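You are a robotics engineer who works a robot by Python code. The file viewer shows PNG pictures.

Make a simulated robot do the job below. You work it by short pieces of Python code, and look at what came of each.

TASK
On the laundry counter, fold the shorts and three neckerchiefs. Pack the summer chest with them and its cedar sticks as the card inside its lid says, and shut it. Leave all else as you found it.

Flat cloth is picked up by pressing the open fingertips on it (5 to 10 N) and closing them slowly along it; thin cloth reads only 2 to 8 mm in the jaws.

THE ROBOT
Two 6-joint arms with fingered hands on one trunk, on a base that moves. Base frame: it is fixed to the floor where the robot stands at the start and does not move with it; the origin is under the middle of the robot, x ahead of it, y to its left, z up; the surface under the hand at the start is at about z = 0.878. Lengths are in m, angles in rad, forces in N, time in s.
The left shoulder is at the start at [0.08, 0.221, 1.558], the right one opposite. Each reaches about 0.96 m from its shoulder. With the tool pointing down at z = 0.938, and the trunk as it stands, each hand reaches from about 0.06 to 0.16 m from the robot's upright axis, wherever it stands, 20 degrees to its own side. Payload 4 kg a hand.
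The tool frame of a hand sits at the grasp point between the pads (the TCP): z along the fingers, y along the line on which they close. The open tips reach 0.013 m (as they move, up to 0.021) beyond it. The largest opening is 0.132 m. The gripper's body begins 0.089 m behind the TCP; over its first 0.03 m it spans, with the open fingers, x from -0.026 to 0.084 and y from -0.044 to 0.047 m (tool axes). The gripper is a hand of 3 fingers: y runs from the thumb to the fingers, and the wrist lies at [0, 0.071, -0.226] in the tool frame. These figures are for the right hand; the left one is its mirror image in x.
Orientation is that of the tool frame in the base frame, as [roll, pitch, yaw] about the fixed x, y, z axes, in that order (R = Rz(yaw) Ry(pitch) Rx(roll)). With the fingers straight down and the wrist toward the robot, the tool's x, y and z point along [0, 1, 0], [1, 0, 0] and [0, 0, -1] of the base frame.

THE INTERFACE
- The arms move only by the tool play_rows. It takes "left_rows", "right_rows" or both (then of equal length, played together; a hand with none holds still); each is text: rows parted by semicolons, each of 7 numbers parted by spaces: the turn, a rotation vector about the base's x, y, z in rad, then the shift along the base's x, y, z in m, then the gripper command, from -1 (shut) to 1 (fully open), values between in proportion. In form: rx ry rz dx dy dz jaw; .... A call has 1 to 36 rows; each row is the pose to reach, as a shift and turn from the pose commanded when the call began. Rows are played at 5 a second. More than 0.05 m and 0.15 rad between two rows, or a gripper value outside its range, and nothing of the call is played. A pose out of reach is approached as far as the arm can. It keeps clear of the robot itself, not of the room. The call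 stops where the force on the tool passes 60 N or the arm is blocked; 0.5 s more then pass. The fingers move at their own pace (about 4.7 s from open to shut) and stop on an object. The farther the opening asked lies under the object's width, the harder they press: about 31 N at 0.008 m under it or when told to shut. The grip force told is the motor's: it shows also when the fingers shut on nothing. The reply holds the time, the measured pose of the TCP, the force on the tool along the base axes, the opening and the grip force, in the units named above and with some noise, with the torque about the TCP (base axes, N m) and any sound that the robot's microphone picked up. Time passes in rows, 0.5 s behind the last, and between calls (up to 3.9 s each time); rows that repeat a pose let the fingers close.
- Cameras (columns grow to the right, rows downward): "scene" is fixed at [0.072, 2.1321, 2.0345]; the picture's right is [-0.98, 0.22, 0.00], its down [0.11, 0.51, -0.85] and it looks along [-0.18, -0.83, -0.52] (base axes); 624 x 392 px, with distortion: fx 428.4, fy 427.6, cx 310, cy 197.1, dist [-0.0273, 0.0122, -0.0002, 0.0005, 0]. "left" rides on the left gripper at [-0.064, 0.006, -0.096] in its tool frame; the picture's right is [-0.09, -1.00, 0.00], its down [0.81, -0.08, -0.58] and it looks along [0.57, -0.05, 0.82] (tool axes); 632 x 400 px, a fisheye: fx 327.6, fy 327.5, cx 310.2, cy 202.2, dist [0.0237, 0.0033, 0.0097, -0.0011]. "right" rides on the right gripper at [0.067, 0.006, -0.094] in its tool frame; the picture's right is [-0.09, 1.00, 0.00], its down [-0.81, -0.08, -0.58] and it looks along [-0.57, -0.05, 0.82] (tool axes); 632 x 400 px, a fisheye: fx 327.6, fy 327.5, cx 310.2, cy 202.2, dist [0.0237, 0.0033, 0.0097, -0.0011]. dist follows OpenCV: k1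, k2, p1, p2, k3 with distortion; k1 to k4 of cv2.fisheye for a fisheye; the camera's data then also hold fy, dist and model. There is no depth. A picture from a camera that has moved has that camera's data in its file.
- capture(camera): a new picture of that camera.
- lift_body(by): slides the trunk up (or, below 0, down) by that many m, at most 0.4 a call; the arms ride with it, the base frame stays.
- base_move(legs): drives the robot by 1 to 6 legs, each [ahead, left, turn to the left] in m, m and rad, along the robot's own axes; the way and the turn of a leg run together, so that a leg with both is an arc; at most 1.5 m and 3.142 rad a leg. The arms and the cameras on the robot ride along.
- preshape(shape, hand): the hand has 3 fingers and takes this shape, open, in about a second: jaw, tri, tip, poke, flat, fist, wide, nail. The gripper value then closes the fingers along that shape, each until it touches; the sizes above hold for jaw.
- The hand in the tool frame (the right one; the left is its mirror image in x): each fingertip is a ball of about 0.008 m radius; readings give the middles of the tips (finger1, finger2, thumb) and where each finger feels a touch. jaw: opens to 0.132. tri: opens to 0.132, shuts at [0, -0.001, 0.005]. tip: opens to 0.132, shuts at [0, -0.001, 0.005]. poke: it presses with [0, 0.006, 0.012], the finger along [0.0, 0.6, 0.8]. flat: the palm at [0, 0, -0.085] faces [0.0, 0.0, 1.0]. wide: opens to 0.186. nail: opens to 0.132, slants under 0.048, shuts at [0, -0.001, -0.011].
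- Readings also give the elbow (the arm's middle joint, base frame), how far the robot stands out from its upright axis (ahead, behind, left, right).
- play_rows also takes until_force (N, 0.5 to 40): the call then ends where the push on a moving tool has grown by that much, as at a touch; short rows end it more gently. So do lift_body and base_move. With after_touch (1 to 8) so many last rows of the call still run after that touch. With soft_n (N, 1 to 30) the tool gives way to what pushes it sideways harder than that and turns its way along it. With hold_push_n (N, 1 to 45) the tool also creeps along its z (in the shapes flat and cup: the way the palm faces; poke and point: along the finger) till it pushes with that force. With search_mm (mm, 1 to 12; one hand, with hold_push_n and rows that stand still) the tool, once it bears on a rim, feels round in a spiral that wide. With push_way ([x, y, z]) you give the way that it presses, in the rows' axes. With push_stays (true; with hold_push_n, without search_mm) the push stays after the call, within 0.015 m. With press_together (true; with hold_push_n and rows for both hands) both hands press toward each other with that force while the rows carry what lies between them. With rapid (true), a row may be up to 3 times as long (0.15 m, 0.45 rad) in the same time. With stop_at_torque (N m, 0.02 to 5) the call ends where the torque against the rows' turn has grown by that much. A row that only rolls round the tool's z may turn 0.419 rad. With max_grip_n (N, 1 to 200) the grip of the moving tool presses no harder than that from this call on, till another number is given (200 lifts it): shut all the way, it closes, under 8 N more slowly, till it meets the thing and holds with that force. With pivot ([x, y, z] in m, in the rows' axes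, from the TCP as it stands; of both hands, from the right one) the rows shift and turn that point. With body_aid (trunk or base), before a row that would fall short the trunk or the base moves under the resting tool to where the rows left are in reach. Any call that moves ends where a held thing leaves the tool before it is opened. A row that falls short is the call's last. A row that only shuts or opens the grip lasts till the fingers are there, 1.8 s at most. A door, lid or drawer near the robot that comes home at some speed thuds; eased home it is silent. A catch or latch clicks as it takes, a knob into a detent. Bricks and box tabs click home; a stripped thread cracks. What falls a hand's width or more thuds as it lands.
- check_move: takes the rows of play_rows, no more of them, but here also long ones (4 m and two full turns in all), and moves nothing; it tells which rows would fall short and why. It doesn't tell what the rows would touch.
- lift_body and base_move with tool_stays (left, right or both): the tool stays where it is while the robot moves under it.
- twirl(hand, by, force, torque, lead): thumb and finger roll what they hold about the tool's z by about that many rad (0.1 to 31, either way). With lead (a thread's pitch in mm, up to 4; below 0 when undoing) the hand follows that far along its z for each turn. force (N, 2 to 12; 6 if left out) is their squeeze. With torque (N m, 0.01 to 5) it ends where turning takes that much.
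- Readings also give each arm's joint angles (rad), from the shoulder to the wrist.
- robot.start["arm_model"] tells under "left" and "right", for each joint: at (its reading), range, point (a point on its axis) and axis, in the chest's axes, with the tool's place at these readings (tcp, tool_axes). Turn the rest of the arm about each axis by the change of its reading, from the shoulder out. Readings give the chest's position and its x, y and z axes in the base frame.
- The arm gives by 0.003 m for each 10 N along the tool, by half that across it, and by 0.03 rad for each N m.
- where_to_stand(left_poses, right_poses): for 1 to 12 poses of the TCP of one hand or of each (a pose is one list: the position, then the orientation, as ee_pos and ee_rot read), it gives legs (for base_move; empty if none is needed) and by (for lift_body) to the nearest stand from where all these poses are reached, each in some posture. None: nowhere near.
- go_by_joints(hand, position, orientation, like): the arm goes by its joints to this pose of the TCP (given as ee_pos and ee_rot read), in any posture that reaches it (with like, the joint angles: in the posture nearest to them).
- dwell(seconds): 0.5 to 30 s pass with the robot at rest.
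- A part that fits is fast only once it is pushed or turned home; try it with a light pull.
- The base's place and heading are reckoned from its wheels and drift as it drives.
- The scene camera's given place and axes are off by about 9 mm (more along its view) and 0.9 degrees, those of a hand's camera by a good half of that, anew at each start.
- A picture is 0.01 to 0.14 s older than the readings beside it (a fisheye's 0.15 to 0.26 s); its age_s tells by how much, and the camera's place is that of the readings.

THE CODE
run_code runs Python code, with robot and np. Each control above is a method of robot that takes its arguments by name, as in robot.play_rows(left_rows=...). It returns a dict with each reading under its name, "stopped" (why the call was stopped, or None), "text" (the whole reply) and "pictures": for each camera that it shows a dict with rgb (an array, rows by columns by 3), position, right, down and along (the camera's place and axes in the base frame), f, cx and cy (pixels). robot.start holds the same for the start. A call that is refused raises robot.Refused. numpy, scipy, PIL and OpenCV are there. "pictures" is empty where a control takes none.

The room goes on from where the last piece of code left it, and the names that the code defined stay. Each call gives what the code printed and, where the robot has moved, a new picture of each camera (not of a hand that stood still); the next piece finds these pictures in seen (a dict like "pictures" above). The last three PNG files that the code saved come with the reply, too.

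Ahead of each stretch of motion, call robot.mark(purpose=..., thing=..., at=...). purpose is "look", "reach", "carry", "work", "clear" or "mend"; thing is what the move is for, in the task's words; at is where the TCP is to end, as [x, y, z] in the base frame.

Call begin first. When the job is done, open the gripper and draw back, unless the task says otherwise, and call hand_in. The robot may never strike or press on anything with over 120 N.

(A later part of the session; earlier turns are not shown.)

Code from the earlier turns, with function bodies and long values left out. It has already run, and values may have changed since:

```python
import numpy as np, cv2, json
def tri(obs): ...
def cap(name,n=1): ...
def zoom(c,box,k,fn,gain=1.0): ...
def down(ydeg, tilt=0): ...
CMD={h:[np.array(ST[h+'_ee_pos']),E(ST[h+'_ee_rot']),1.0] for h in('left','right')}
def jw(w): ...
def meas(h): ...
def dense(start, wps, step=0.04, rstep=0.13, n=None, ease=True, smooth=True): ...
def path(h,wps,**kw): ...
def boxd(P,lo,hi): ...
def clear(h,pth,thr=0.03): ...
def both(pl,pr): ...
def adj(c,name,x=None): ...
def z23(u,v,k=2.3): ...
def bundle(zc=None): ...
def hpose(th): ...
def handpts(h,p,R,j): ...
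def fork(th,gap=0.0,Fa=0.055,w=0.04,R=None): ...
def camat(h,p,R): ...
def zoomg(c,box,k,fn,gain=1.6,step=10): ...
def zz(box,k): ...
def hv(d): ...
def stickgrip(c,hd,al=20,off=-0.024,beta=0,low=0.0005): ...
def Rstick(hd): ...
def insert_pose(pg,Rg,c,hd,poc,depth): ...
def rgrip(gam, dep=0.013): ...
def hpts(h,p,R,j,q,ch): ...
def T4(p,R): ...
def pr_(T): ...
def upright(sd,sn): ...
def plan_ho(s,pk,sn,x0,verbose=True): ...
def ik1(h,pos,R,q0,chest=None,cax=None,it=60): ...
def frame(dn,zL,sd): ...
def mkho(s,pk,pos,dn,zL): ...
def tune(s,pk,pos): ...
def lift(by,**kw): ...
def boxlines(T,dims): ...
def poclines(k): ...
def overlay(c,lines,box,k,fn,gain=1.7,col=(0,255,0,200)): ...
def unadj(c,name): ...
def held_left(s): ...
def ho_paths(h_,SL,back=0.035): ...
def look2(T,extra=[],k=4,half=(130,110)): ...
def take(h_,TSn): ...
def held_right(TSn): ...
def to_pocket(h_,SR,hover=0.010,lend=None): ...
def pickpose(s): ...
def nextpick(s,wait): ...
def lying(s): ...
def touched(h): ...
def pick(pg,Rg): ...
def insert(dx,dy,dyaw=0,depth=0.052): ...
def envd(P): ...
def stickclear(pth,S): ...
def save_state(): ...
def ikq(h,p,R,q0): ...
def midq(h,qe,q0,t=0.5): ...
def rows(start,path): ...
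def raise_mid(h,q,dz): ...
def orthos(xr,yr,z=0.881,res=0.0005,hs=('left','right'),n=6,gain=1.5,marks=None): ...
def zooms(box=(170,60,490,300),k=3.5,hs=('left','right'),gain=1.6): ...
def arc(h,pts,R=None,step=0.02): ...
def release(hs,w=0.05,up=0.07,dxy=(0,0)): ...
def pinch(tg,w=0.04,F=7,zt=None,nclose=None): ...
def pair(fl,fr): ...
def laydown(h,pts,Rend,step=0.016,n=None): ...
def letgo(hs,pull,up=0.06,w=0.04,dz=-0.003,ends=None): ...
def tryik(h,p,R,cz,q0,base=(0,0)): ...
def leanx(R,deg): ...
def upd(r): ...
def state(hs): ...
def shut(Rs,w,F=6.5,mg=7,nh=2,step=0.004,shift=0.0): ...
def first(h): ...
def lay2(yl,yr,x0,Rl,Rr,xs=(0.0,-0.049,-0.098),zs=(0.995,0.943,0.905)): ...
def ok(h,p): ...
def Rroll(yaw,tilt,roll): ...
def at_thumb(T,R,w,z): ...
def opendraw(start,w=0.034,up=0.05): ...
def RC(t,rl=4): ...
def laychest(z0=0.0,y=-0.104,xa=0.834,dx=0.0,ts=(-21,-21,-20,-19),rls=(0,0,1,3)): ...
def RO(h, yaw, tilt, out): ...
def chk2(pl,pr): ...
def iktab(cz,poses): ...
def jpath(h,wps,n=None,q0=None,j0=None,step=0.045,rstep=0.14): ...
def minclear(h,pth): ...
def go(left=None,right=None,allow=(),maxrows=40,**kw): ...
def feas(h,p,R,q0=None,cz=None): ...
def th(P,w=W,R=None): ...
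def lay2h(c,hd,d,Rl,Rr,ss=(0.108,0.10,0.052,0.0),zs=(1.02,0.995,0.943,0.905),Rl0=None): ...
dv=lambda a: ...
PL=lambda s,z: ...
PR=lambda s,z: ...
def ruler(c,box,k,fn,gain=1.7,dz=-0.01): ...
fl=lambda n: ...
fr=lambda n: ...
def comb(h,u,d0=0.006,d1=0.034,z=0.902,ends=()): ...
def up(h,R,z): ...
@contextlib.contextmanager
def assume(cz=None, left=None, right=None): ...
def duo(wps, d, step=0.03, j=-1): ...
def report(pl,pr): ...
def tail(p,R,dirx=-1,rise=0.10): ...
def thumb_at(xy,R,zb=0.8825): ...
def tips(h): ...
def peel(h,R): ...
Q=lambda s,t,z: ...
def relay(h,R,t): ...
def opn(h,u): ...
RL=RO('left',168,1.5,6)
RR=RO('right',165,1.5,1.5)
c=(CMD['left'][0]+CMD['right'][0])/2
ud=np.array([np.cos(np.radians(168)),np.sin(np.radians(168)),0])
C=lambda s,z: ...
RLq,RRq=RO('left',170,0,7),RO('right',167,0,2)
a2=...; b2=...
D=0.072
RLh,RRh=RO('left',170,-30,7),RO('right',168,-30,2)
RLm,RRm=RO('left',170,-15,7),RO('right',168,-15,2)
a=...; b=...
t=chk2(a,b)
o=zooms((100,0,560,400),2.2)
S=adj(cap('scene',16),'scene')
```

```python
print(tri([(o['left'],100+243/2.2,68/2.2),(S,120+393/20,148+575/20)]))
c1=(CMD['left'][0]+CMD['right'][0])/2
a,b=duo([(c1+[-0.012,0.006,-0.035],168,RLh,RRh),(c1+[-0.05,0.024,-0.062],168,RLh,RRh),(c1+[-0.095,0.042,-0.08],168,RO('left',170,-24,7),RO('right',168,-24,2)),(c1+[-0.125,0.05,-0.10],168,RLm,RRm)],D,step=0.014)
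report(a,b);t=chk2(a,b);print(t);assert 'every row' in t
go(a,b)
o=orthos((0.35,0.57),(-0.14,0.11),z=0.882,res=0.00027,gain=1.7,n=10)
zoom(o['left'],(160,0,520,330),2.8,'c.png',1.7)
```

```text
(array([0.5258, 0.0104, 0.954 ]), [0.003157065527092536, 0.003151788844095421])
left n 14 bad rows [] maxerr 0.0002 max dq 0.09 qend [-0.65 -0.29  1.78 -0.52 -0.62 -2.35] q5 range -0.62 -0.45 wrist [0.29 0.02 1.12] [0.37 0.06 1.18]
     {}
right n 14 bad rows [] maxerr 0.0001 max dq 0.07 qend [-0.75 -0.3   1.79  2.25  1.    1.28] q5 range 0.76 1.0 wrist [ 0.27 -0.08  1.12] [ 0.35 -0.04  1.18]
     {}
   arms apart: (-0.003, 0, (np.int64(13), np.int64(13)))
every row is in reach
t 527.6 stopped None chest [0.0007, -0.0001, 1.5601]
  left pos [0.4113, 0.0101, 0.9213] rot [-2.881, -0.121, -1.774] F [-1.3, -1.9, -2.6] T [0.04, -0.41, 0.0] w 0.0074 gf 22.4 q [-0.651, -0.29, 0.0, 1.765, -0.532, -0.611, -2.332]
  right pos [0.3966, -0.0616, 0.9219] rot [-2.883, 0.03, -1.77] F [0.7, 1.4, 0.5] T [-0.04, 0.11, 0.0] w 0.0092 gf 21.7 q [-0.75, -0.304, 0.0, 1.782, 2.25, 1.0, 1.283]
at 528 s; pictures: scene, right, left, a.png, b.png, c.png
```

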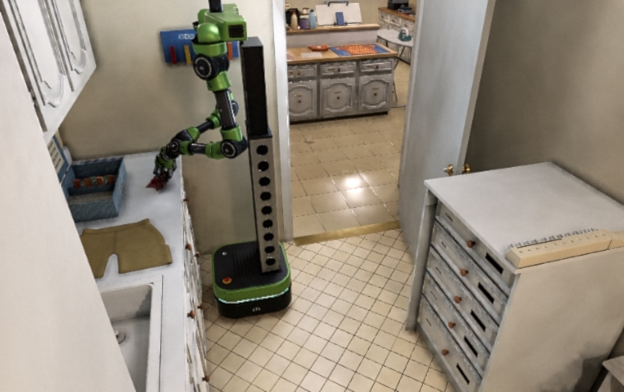

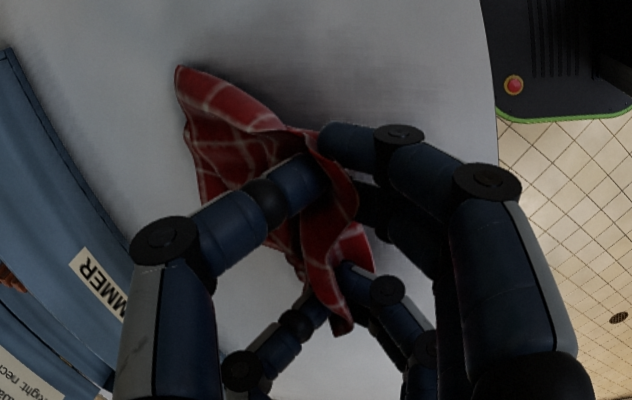

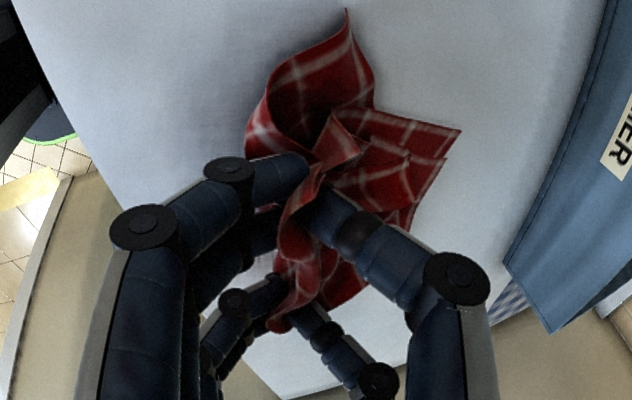

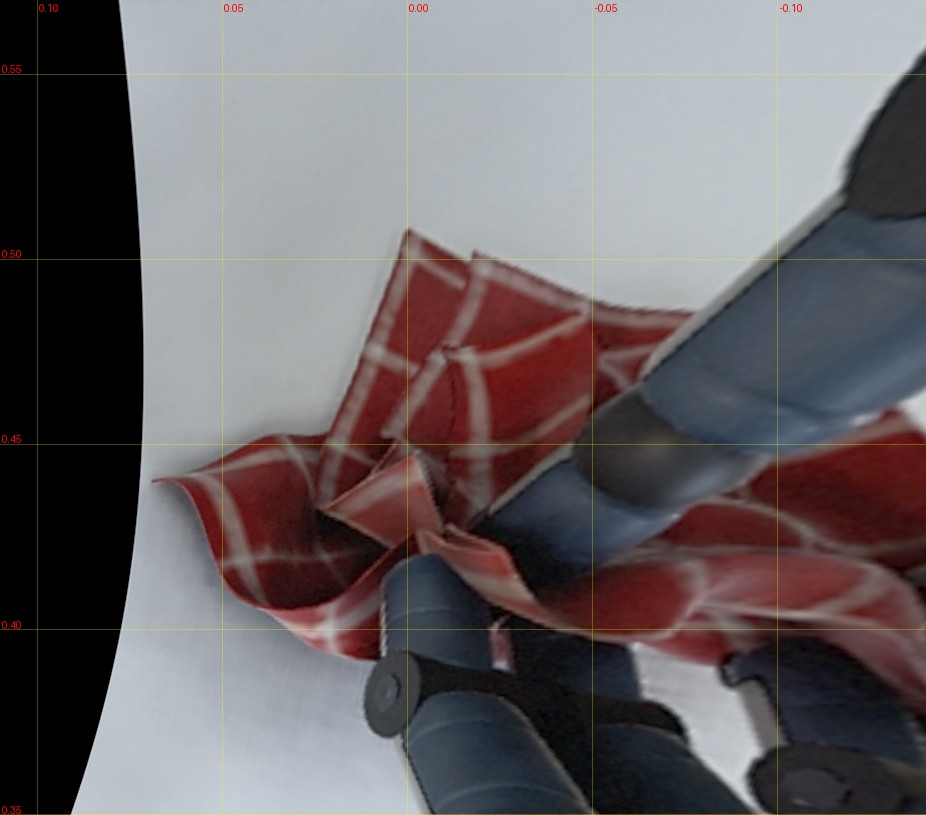

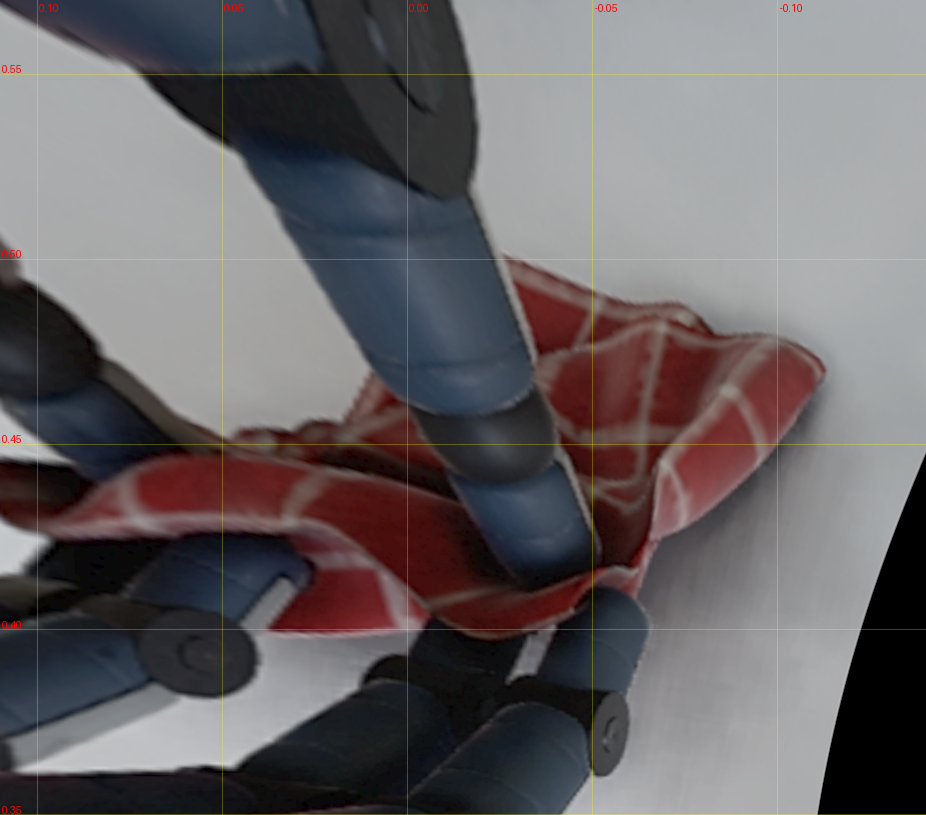

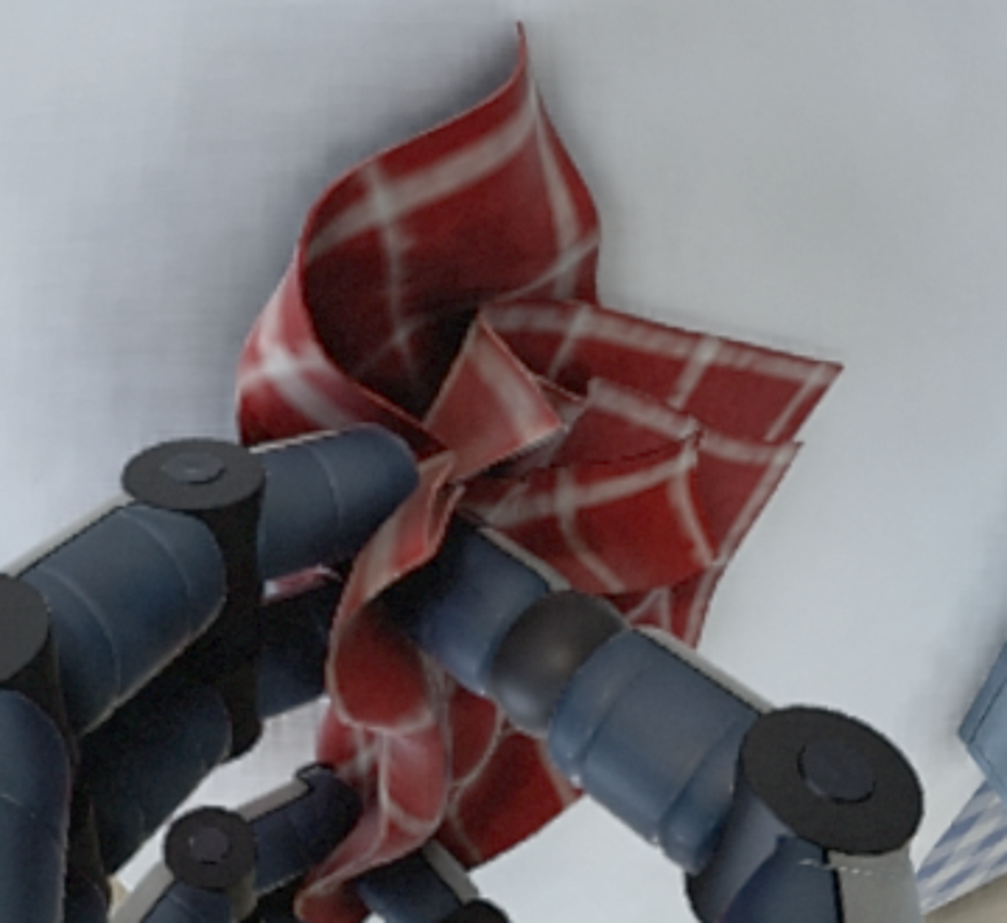

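```python
RLm,RRm=RO('left',172,-4,7),RO('right',168,-4,2)
c1=(CMD['left'][0]+CMD['right'][0])/2
a,b=duo([(c1+[-0.012,0.002,-0.012],168,RLm,RRm)],D,step=0.012)
def tail2(p,R,end):
    u=np.array([-1,0.1,0.]);a=[(p+u*0.002,R,jw(0.014)),(p+u*0.006,R,jw(0.02)),(p+u*0.013,R,jw(0.024)),(p+u*0.021,R,jw(0.026)),(p+u*0.027+[0,0,0.005],R,jw(0.028)),(p+u*0.029+[0,0,0.025],R,jw(0.03))]
    return a+dense(a[-1],end,n=6)
a+=tail2(*a[-1][:2],[([0.425,0.085,0.975],down(182,1.5),jw(0.035))]);b+=tail2(*b[-1][:2],[([0.44,-0.05,0.975],down(172,1.5),jw(0.034))])
report(a,b);t=chk2(a,b);print(t);assert 'every row' in t
robot.mark(purpose='mend',thing='red neckerchief',at=list(a[-1][0]))
go(a,b)
o=orthos((0.34,0.54),(-0.14,0.11),z=0.884,res=0.00027,gain=1.7,n=10)
S=adj(cap('scene',16),'scene');zoom(S,(135,165,180,205),20,'c.png',1.4)
```

```text
left n 15 bad rows [] maxerr 0.0002 max dq 0.09 qend [-0.46 -0.18  1.92 -0.33 -1.15 -2.61] q5 range -1.15 -0.67 wrist [0.29 0.05 1.13] [0.36 0.08 1.2 ]
     {'counter': 0.019}
right n 15 bad rows [] maxerr 0.0002 max dq 0.13 qend [-0.54 -0.09  1.83  2.71  1.22  0.73] q5 range 1.01 1.22 wrist [ 0.27 -0.05  1.13] [ 0.38 -0.04  1.2 ]
     {'counter': 0.02}
   arms apart: (-0.003, 2, (np.int64(13), np.int64(13)))
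every row is in reach
t 531.1 stopped None chest [0.0013, -0.0, 1.5601]
  left pos [0.425, 0.0856, 0.9713] rot [3.107, -0.002, -1.531] F [0.1, -0.3, -2.2] T [0.07, -0.11, -0.04] w 0.034 gf 0.0 q [-0.454, -0.183, 0.0, 1.908, -0.326, -1.141, -2.601]
  right pos [0.4401, -0.051, 0.9722] rot [3.11, -0.004, -1.709] F [-0.2, -0.1, -0.1] T [0.0, -0.03, 0.0] w 0.0334 gf 0.1 q [-0.545, -0.094, 0.0, 1.826, 2.709, 1.216, 0.724]
at 531 s; pictures: scene, right, left, a.png, b.png, c.png
```

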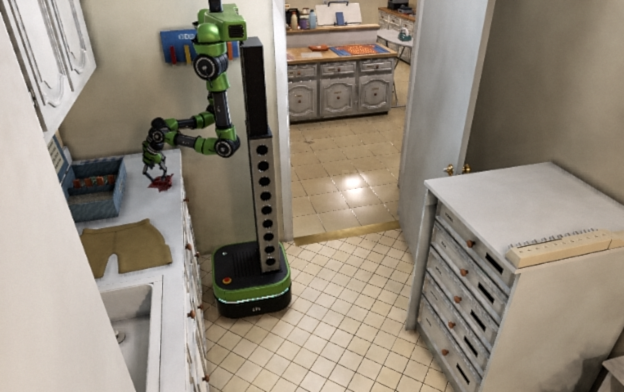

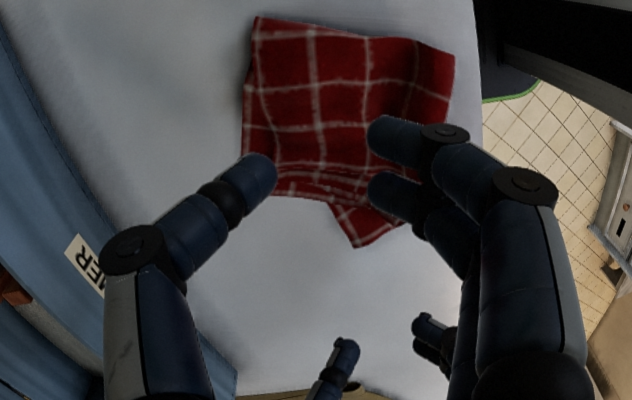

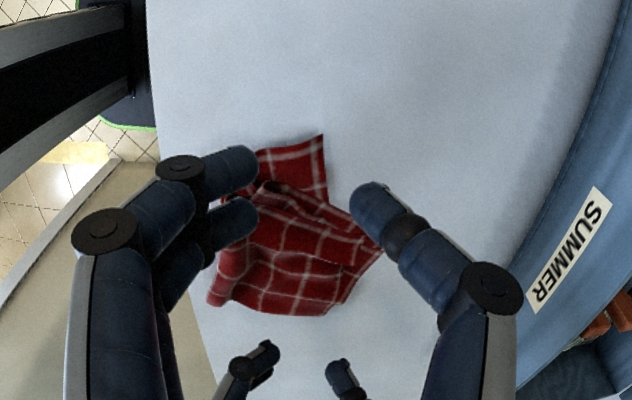

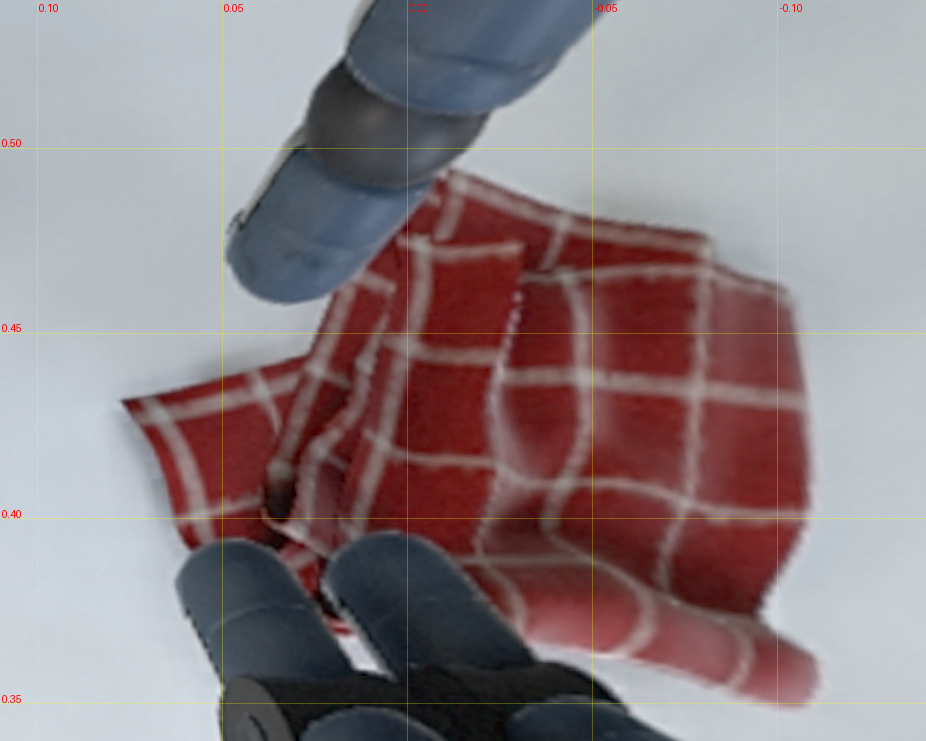

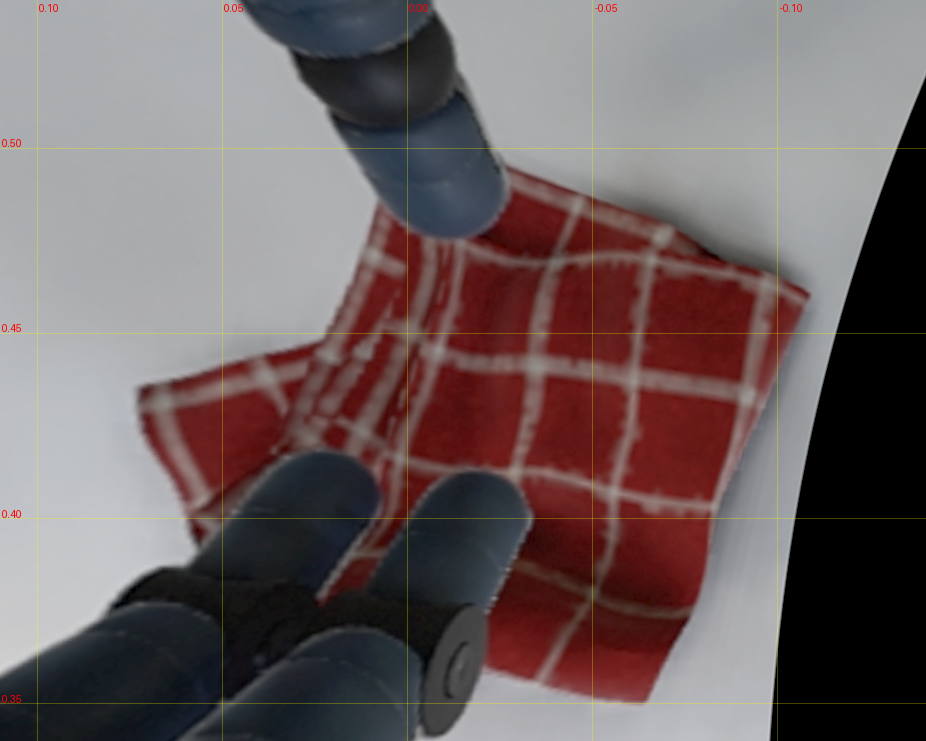

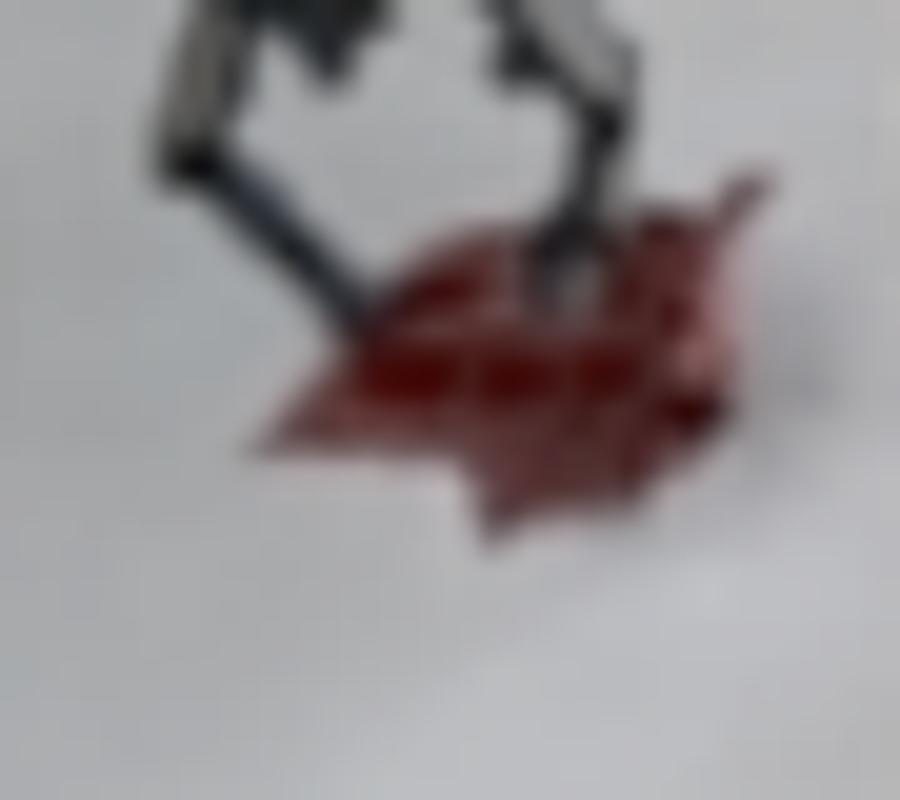

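```python
RL=down(192,1.5);w=0.029
gl=np.array([0.408,0.062,0])
pl=path('left',[(gl+[0,0,0.912],RL,jw(w))],step=0.022)
pr=path('right',[([0.445,-0.065,0.95],RO('right',170,1.5,2),jw(0.033))],n=len(pl))
report(pl,pr);t=chk2(pl,pr);print(t);assert 'every row' in t
robot.mark(purpose='mend',thing='red neckerchief',at=list(pl[-1][0]))
go(pl,pr)
o=orthos((0.35,0.51),(-0.06,0.10),z=0.882,res=0.00018,gain=1.8,n=10,marks=list(tips('left')))
zoom(o['left'],(180,60,440,320),3.6,'c.png',1.8)
```

```text
left n 5 bad rows [] maxerr 0.0002 max dq 0.10 qend [-0.58 -0.17  1.72 -0.52 -1.1  -2.23] q5 range -1.14 -1.1 wrist [0.34 0.05 1.14] [0.36 0.08 1.19]
     {'counter': 0.021}
right n 5 bad rows [] maxerr 0.0001 max dq 0.02 qend [-0.49 -0.11  1.78  2.73  1.13  0.75] q5 range 1.13 1.21 wrist [ 0.38 -0.06  1.18] [ 0.38 -0.04  1.2 ]
     {}
   arms apart: (0.017, 2, (np.int64(13), np.int64(13)))
every row is in reach
t 532.6 stopped None chest [0.001, 0.0001, 1.5601]
  left pos [0.4076, 0.0624, 0.9086] rot [3.116, -0.002, -1.36] F [0.2, 0.6, -1.9] T [-0.08, -0.07, -0.05] w 0.0285 gf 0.0 q [-0.578, -0.171, 0.0, 1.712, -0.522, -1.091, -2.213]
  right pos [0.4446, -0.0665, 0.9473] rot [3.112, 0.03, -1.744] F [0.2, 0.5, 0.6] T [-0.1, 0.06, 0.01] w 0.0334 gf 0.0 q [-0.487, -0.113, 0.0, 1.772, 2.728, 1.121, 0.749]
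at 533 s; pictures: scene, right, left, a.png, b.png, c.png
```

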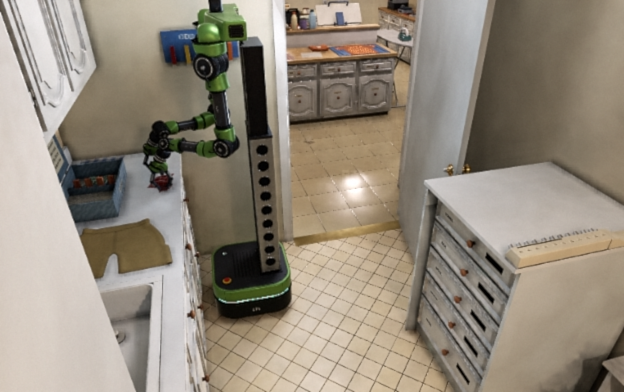

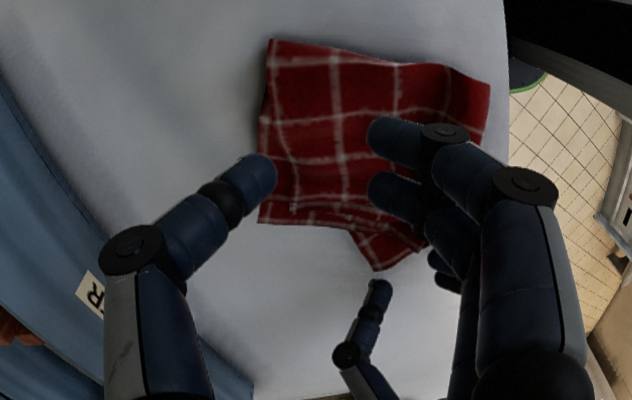

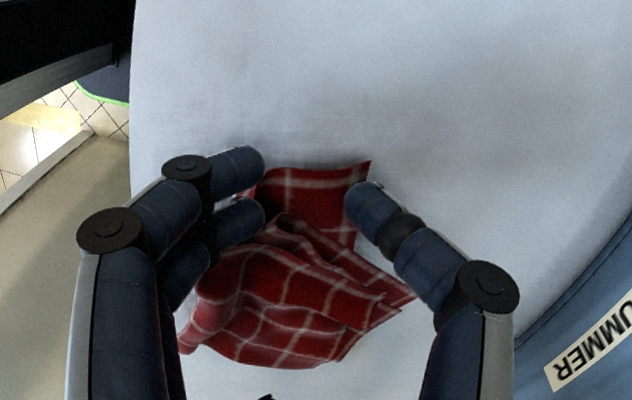

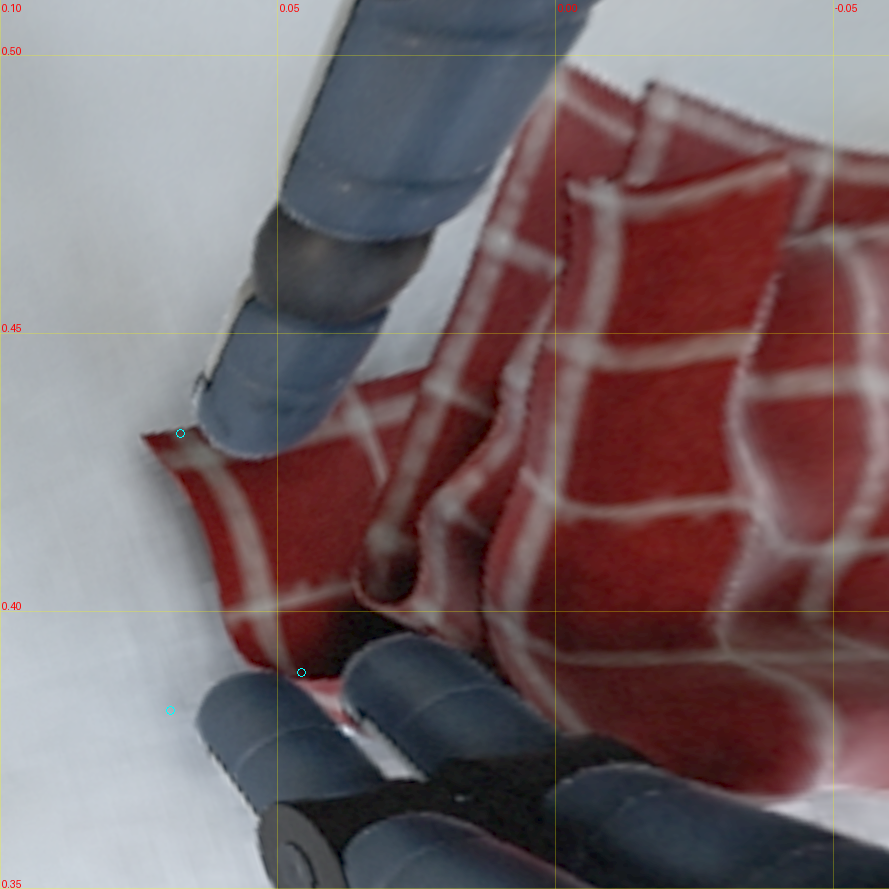

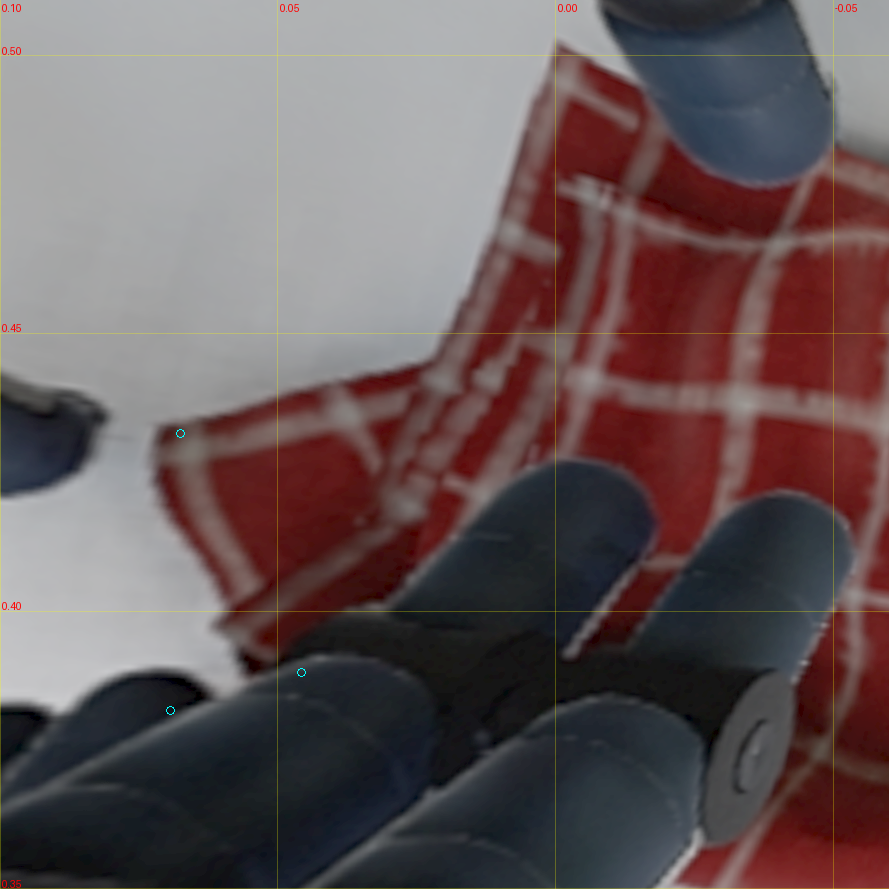

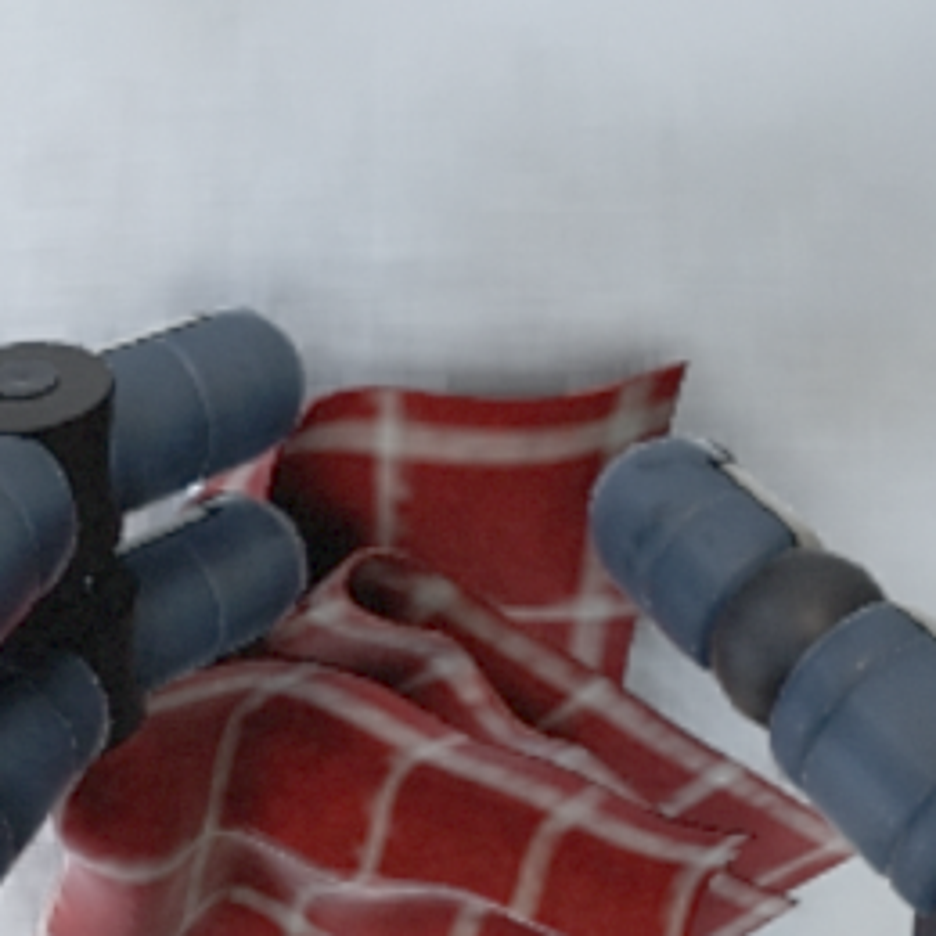

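```python
RL=down(182,1.5);gl=np.array([0.4045,0.0595,0])
robot.mark(purpose='mend',thing='red neckerchief',at=list(gl+[0,0,0.893]))
go(path('left',[(gl+[0,0,0.903],RL,jw(w)),(gl+[0,0,0.8965],RL,jw(w))],n=3),None,show=False)
r=shut({'left':RL},w,F=6.0,mg=7,nh=3,shift=0.8);assert not r['stopped']
a=first('left');a+=dense(a[-1],[(np.r_[CMD['left'][0][:2],0]+[0.004,0.022,0.925],RL,-1)],step=0.012)
RR=RO('right',172,1.5,1);gr=np.array([0.444,-0.015,0]);w2=0.033
b=path('right',[(gr+[0,0,0.915],RR,jw(w2))],n=len(a));report(a,b)
t=chk2(a,b);print(t);assert 'every row' in t
go(a,b,max_grip_n=22,allow=('counter',))
o=orthos((0.35,0.52),(-0.07,0.10),z=0.885,res=0.0002,gain=1.8,n=10,marks=list(tips('right')))
zoom(o['left'],(180,60,440,320),3.6,'c.png',1.8)
```

```text
stopped: None
  left z [0.3933, 0.0593, 0.8902] F [1.3, 0.7, 5.2] w 0.0083 gf 7.0 [[-0.0121, 0.0076, 0.0031], [0.0114, 0.0065, 0.0034], [-0.0005, -0.0077, 0.0012]] {'left_touch': [[-0.0116, 0.0065, 0.0119], [0.0106, 0.0052, 0.0126], [-0.0007, -0.0078, 0.0117]]}
left n 7 bad rows [] maxerr 0.0001 max dq 0.03 qend [-0.51 -0.24  1.82 -0.39 -1.02 -2.49] q5 range -1.02 -0.96 wrist [0.33 0.06 1.12] [0.33 0.08 1.15]
     {'counter': 0.0}
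right n 7 bad rows [] maxerr 0.0002 max dq 0.03 qend [-0.61 -0.03  1.59  2.65  1.08  0.88] q5 range 1.08 1.12 wrist [ 0.38 -0.06  1.14] [ 0.38 -0.01  1.17]
     {'counter': 0.024}
   arms apart: (-0.003, 6, (np.int64(13), np.int64(13)))
every row is in reach
t 538.2 stopped stopped in row 6 (left hand): the held thing left the tool; the commanded pose is now the measured one chest [0.001, 0.0002, 1.5601]
  left pos [0.3944, 0.0755, 0.9118] rot [3.107, 0.002, -1.538] F [0.1, 0.2, -2.5] T [0.0, -0.11, -0.07] w 0.0 gf 5.7 q [-0.532, -0.232, 0.0, 1.778, -0.403, -1.002, -2.454]
  right pos [0.4441, -0.0262, 0.92] rot [3.112, 0.017, -1.716] F [0.3, 0.1, 0.5] T [-0.03, 0.06, 0.02] w 0.0334 gf 0.2 q [-0.588, -0.052, 0.0, 1.63, 2.667, 1.087, 0.857]
Traceback (most recent call last):
  File "code230", line 9, in <module>
    go(a,b,max_grip_n=22,allow=('counter',))
    ~~^^^^^^^^^^^^^^^^^^^^^^^^^^^^^^^^^^^^^^
  File "code135", line 31, in go
    if r['stopped'] and 'until_force' not in kw: raise RuntimeError(r['stopped'])
                                                 ^^^^^^^^^^^^^^^^^^^^^^^^^^^^^^^^
RuntimeError: stopped in row 6 (left hand): the held thing left the tool; the commanded pose is now the measured one
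at 538 s; pictures: scene, right, left
```

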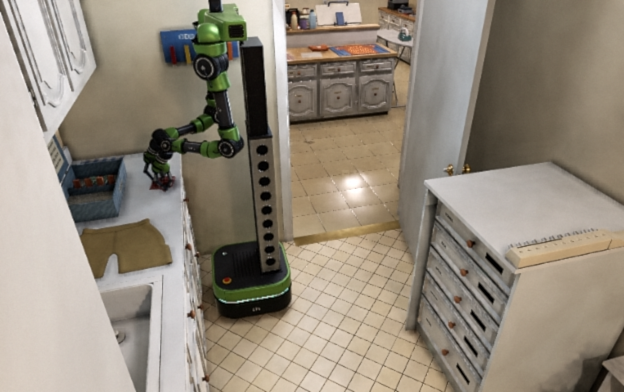

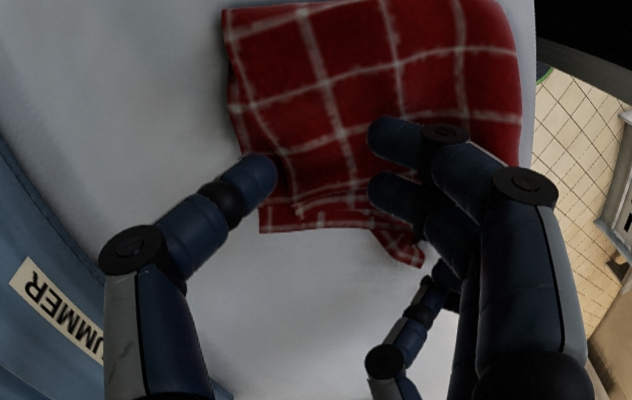

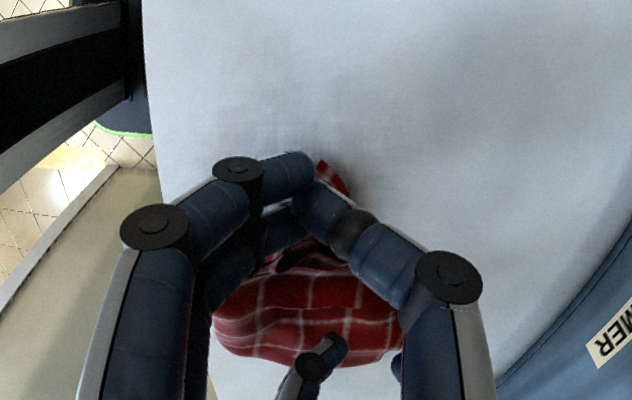

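```python
o=orthos((0.33,0.52),(-0.11,0.10),z=0.884,res=0.00022,gain=1.8,n=10,marks=list(tips('right')))
zoom(o['right'],(200,140,480,320),3.6,'c.png',1.9)
```

```text
at 538 s; pictures: a.png, b.png, c.png
```

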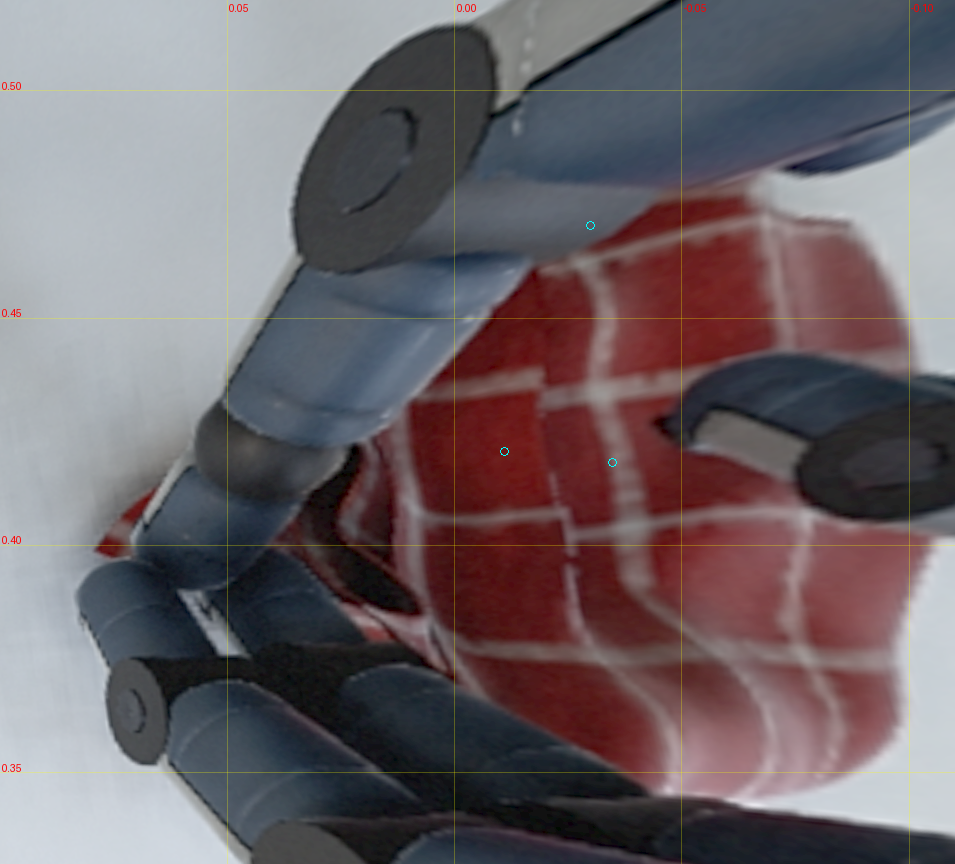

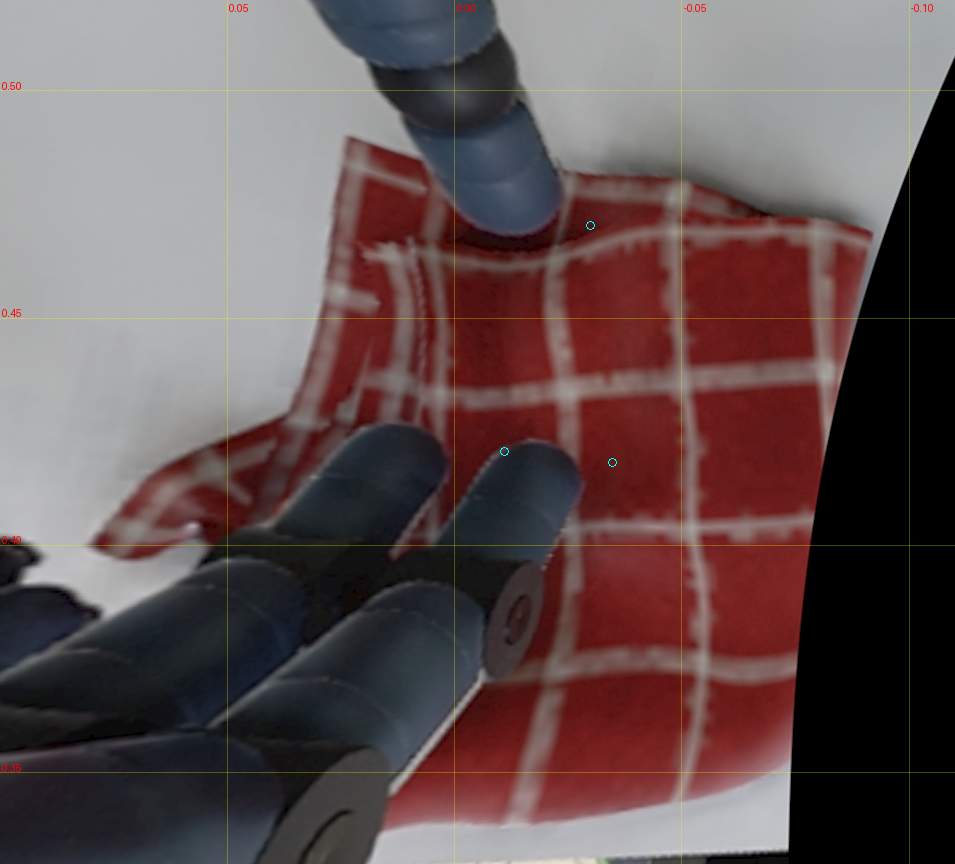

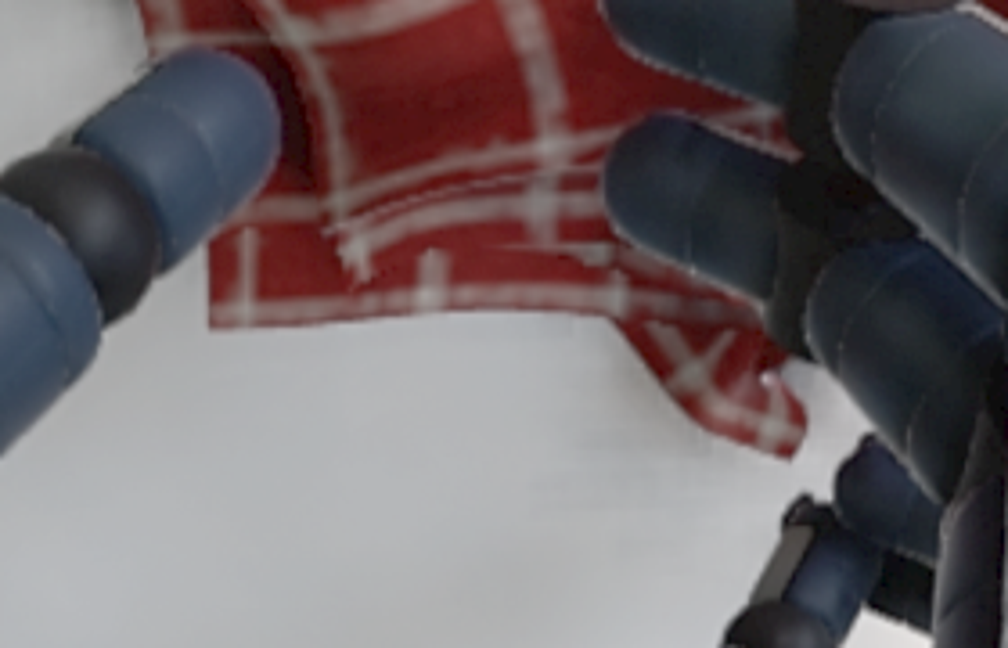

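```python
RLt=down(186,11);w=0.036;w2=0.038
RR=RO('right',174,1.5,2);gr=np.array([0.4305,-0.0055,0])
a=path('left',[(thumb_at((0.405,0.075),RLt,0.905),RLt,jw(0.025)),(thumb_at((0.406,0.069),RLt,0.888),RLt,jw(0.03))],n=6)
b=path('right',[(gr+[0,0,0.908],RR,jw(w2))],n=6)
report(a,b);t=chk2(a,b);print(t)
```

```text
left n 6 bad rows [] maxerr 0.0002 max dq 0.06 qend [-0.52 -0.16  1.72 -0.31 -1.15 -2.45] q5 range -1.18 -1.04 wrist [0.33 0.06 1.14] [0.35 0.07 1.16]
     {'counter': 0.011}
right n 6 bad rows [] maxerr 0.0000 max dq 0.01 qend [-0.64 -0.06  1.6   2.66  1.05  0.9 ] q5 range 1.05 1.08 wrist [ 0.37 -0.02  1.14] [ 0.38 -0.01  1.15]
     {'counter': 0.017}
   arms apart: (-0.033, 5, (np.int64(13), np.int64(13)))
every row is in reach
at 538 s; pictures: scene
```

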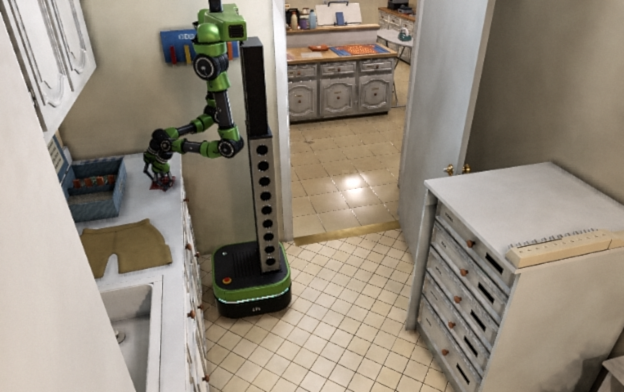

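```python
RLt=RO('left',184,13,11);TH=np.array([0,-0.0235,0.004])
a=path('left',[(thumb_at((0.405,0.075),RLt,0.905),RLt,jw(0.025)),(thumb_at((0.406,0.069),RLt,0.892),RLt,jw(0.03))],n=6)
report(a,b);t=chk2(a,b);print(t);assert 'every row' in t
robot.mark(purpose='mend',thing='red neckerchief',at=list(b[-1][0]))
go(a,b)
o=orthos((0.33,0.52),(-0.11,0.10),z=0.884,res=0.00022,gain=1.8,n=10,marks=list(tips('right'))+list(tips('left')))
print(tips('left').round(4))
```

```text
left n 6 bad rows [] maxerr 0.0000 max dq 0.08 qend [-0.37 -0.2   1.75 -0.07 -1.06 -2.59] q5 range -1.09 -1.02 wrist [0.33 0.08 1.14] [0.36 0.11 1.15]
     {'counter': 0.014}
right n 6 bad rows [] maxerr 0.0000 max dq 0.01 qend [-0.64 -0.06  1.6   2.66  1.05  0.9 ] q5 range 1.05 1.08 wrist [ 0.37 -0.02  1.14] [ 0.38 -0.01  1.15]
     {'counter': 0.017}
   arms apart: (0.003, 0, (np.int64(13), np.int64(13)))
every row is in reach
t 540.1 stopped None chest [0.0012, 0.0001, 1.5601]
  left pos [0.384, 0.0678, 0.9091] rot [2.909, -0.189, -1.457] F [-0.9, 0.3, -1.0] T [-0.06, -0.18, 0.0] w 0.0297 gf 0.0 q [-0.375, -0.202, 0.0, 1.756, -0.073, -1.058, -2.588]
  right pos [0.4307, -0.0055, 0.9085] rot [3.112, 0.037, -1.68] F [0.2, -0.2, 0.1] T [0.04, 0.04, 0.01] w 0.0363 gf 0.0 q [-0.644, -0.059, 0.0, 1.602, 2.66, 1.054, 0.902]
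[[0.3594 0.0771 0.9068]
 [0.3626 0.0534 0.9115]
 [0.4069 0.068  0.9006]]
at 540 s; pictures: scene, right, left, a.png, b.png
```

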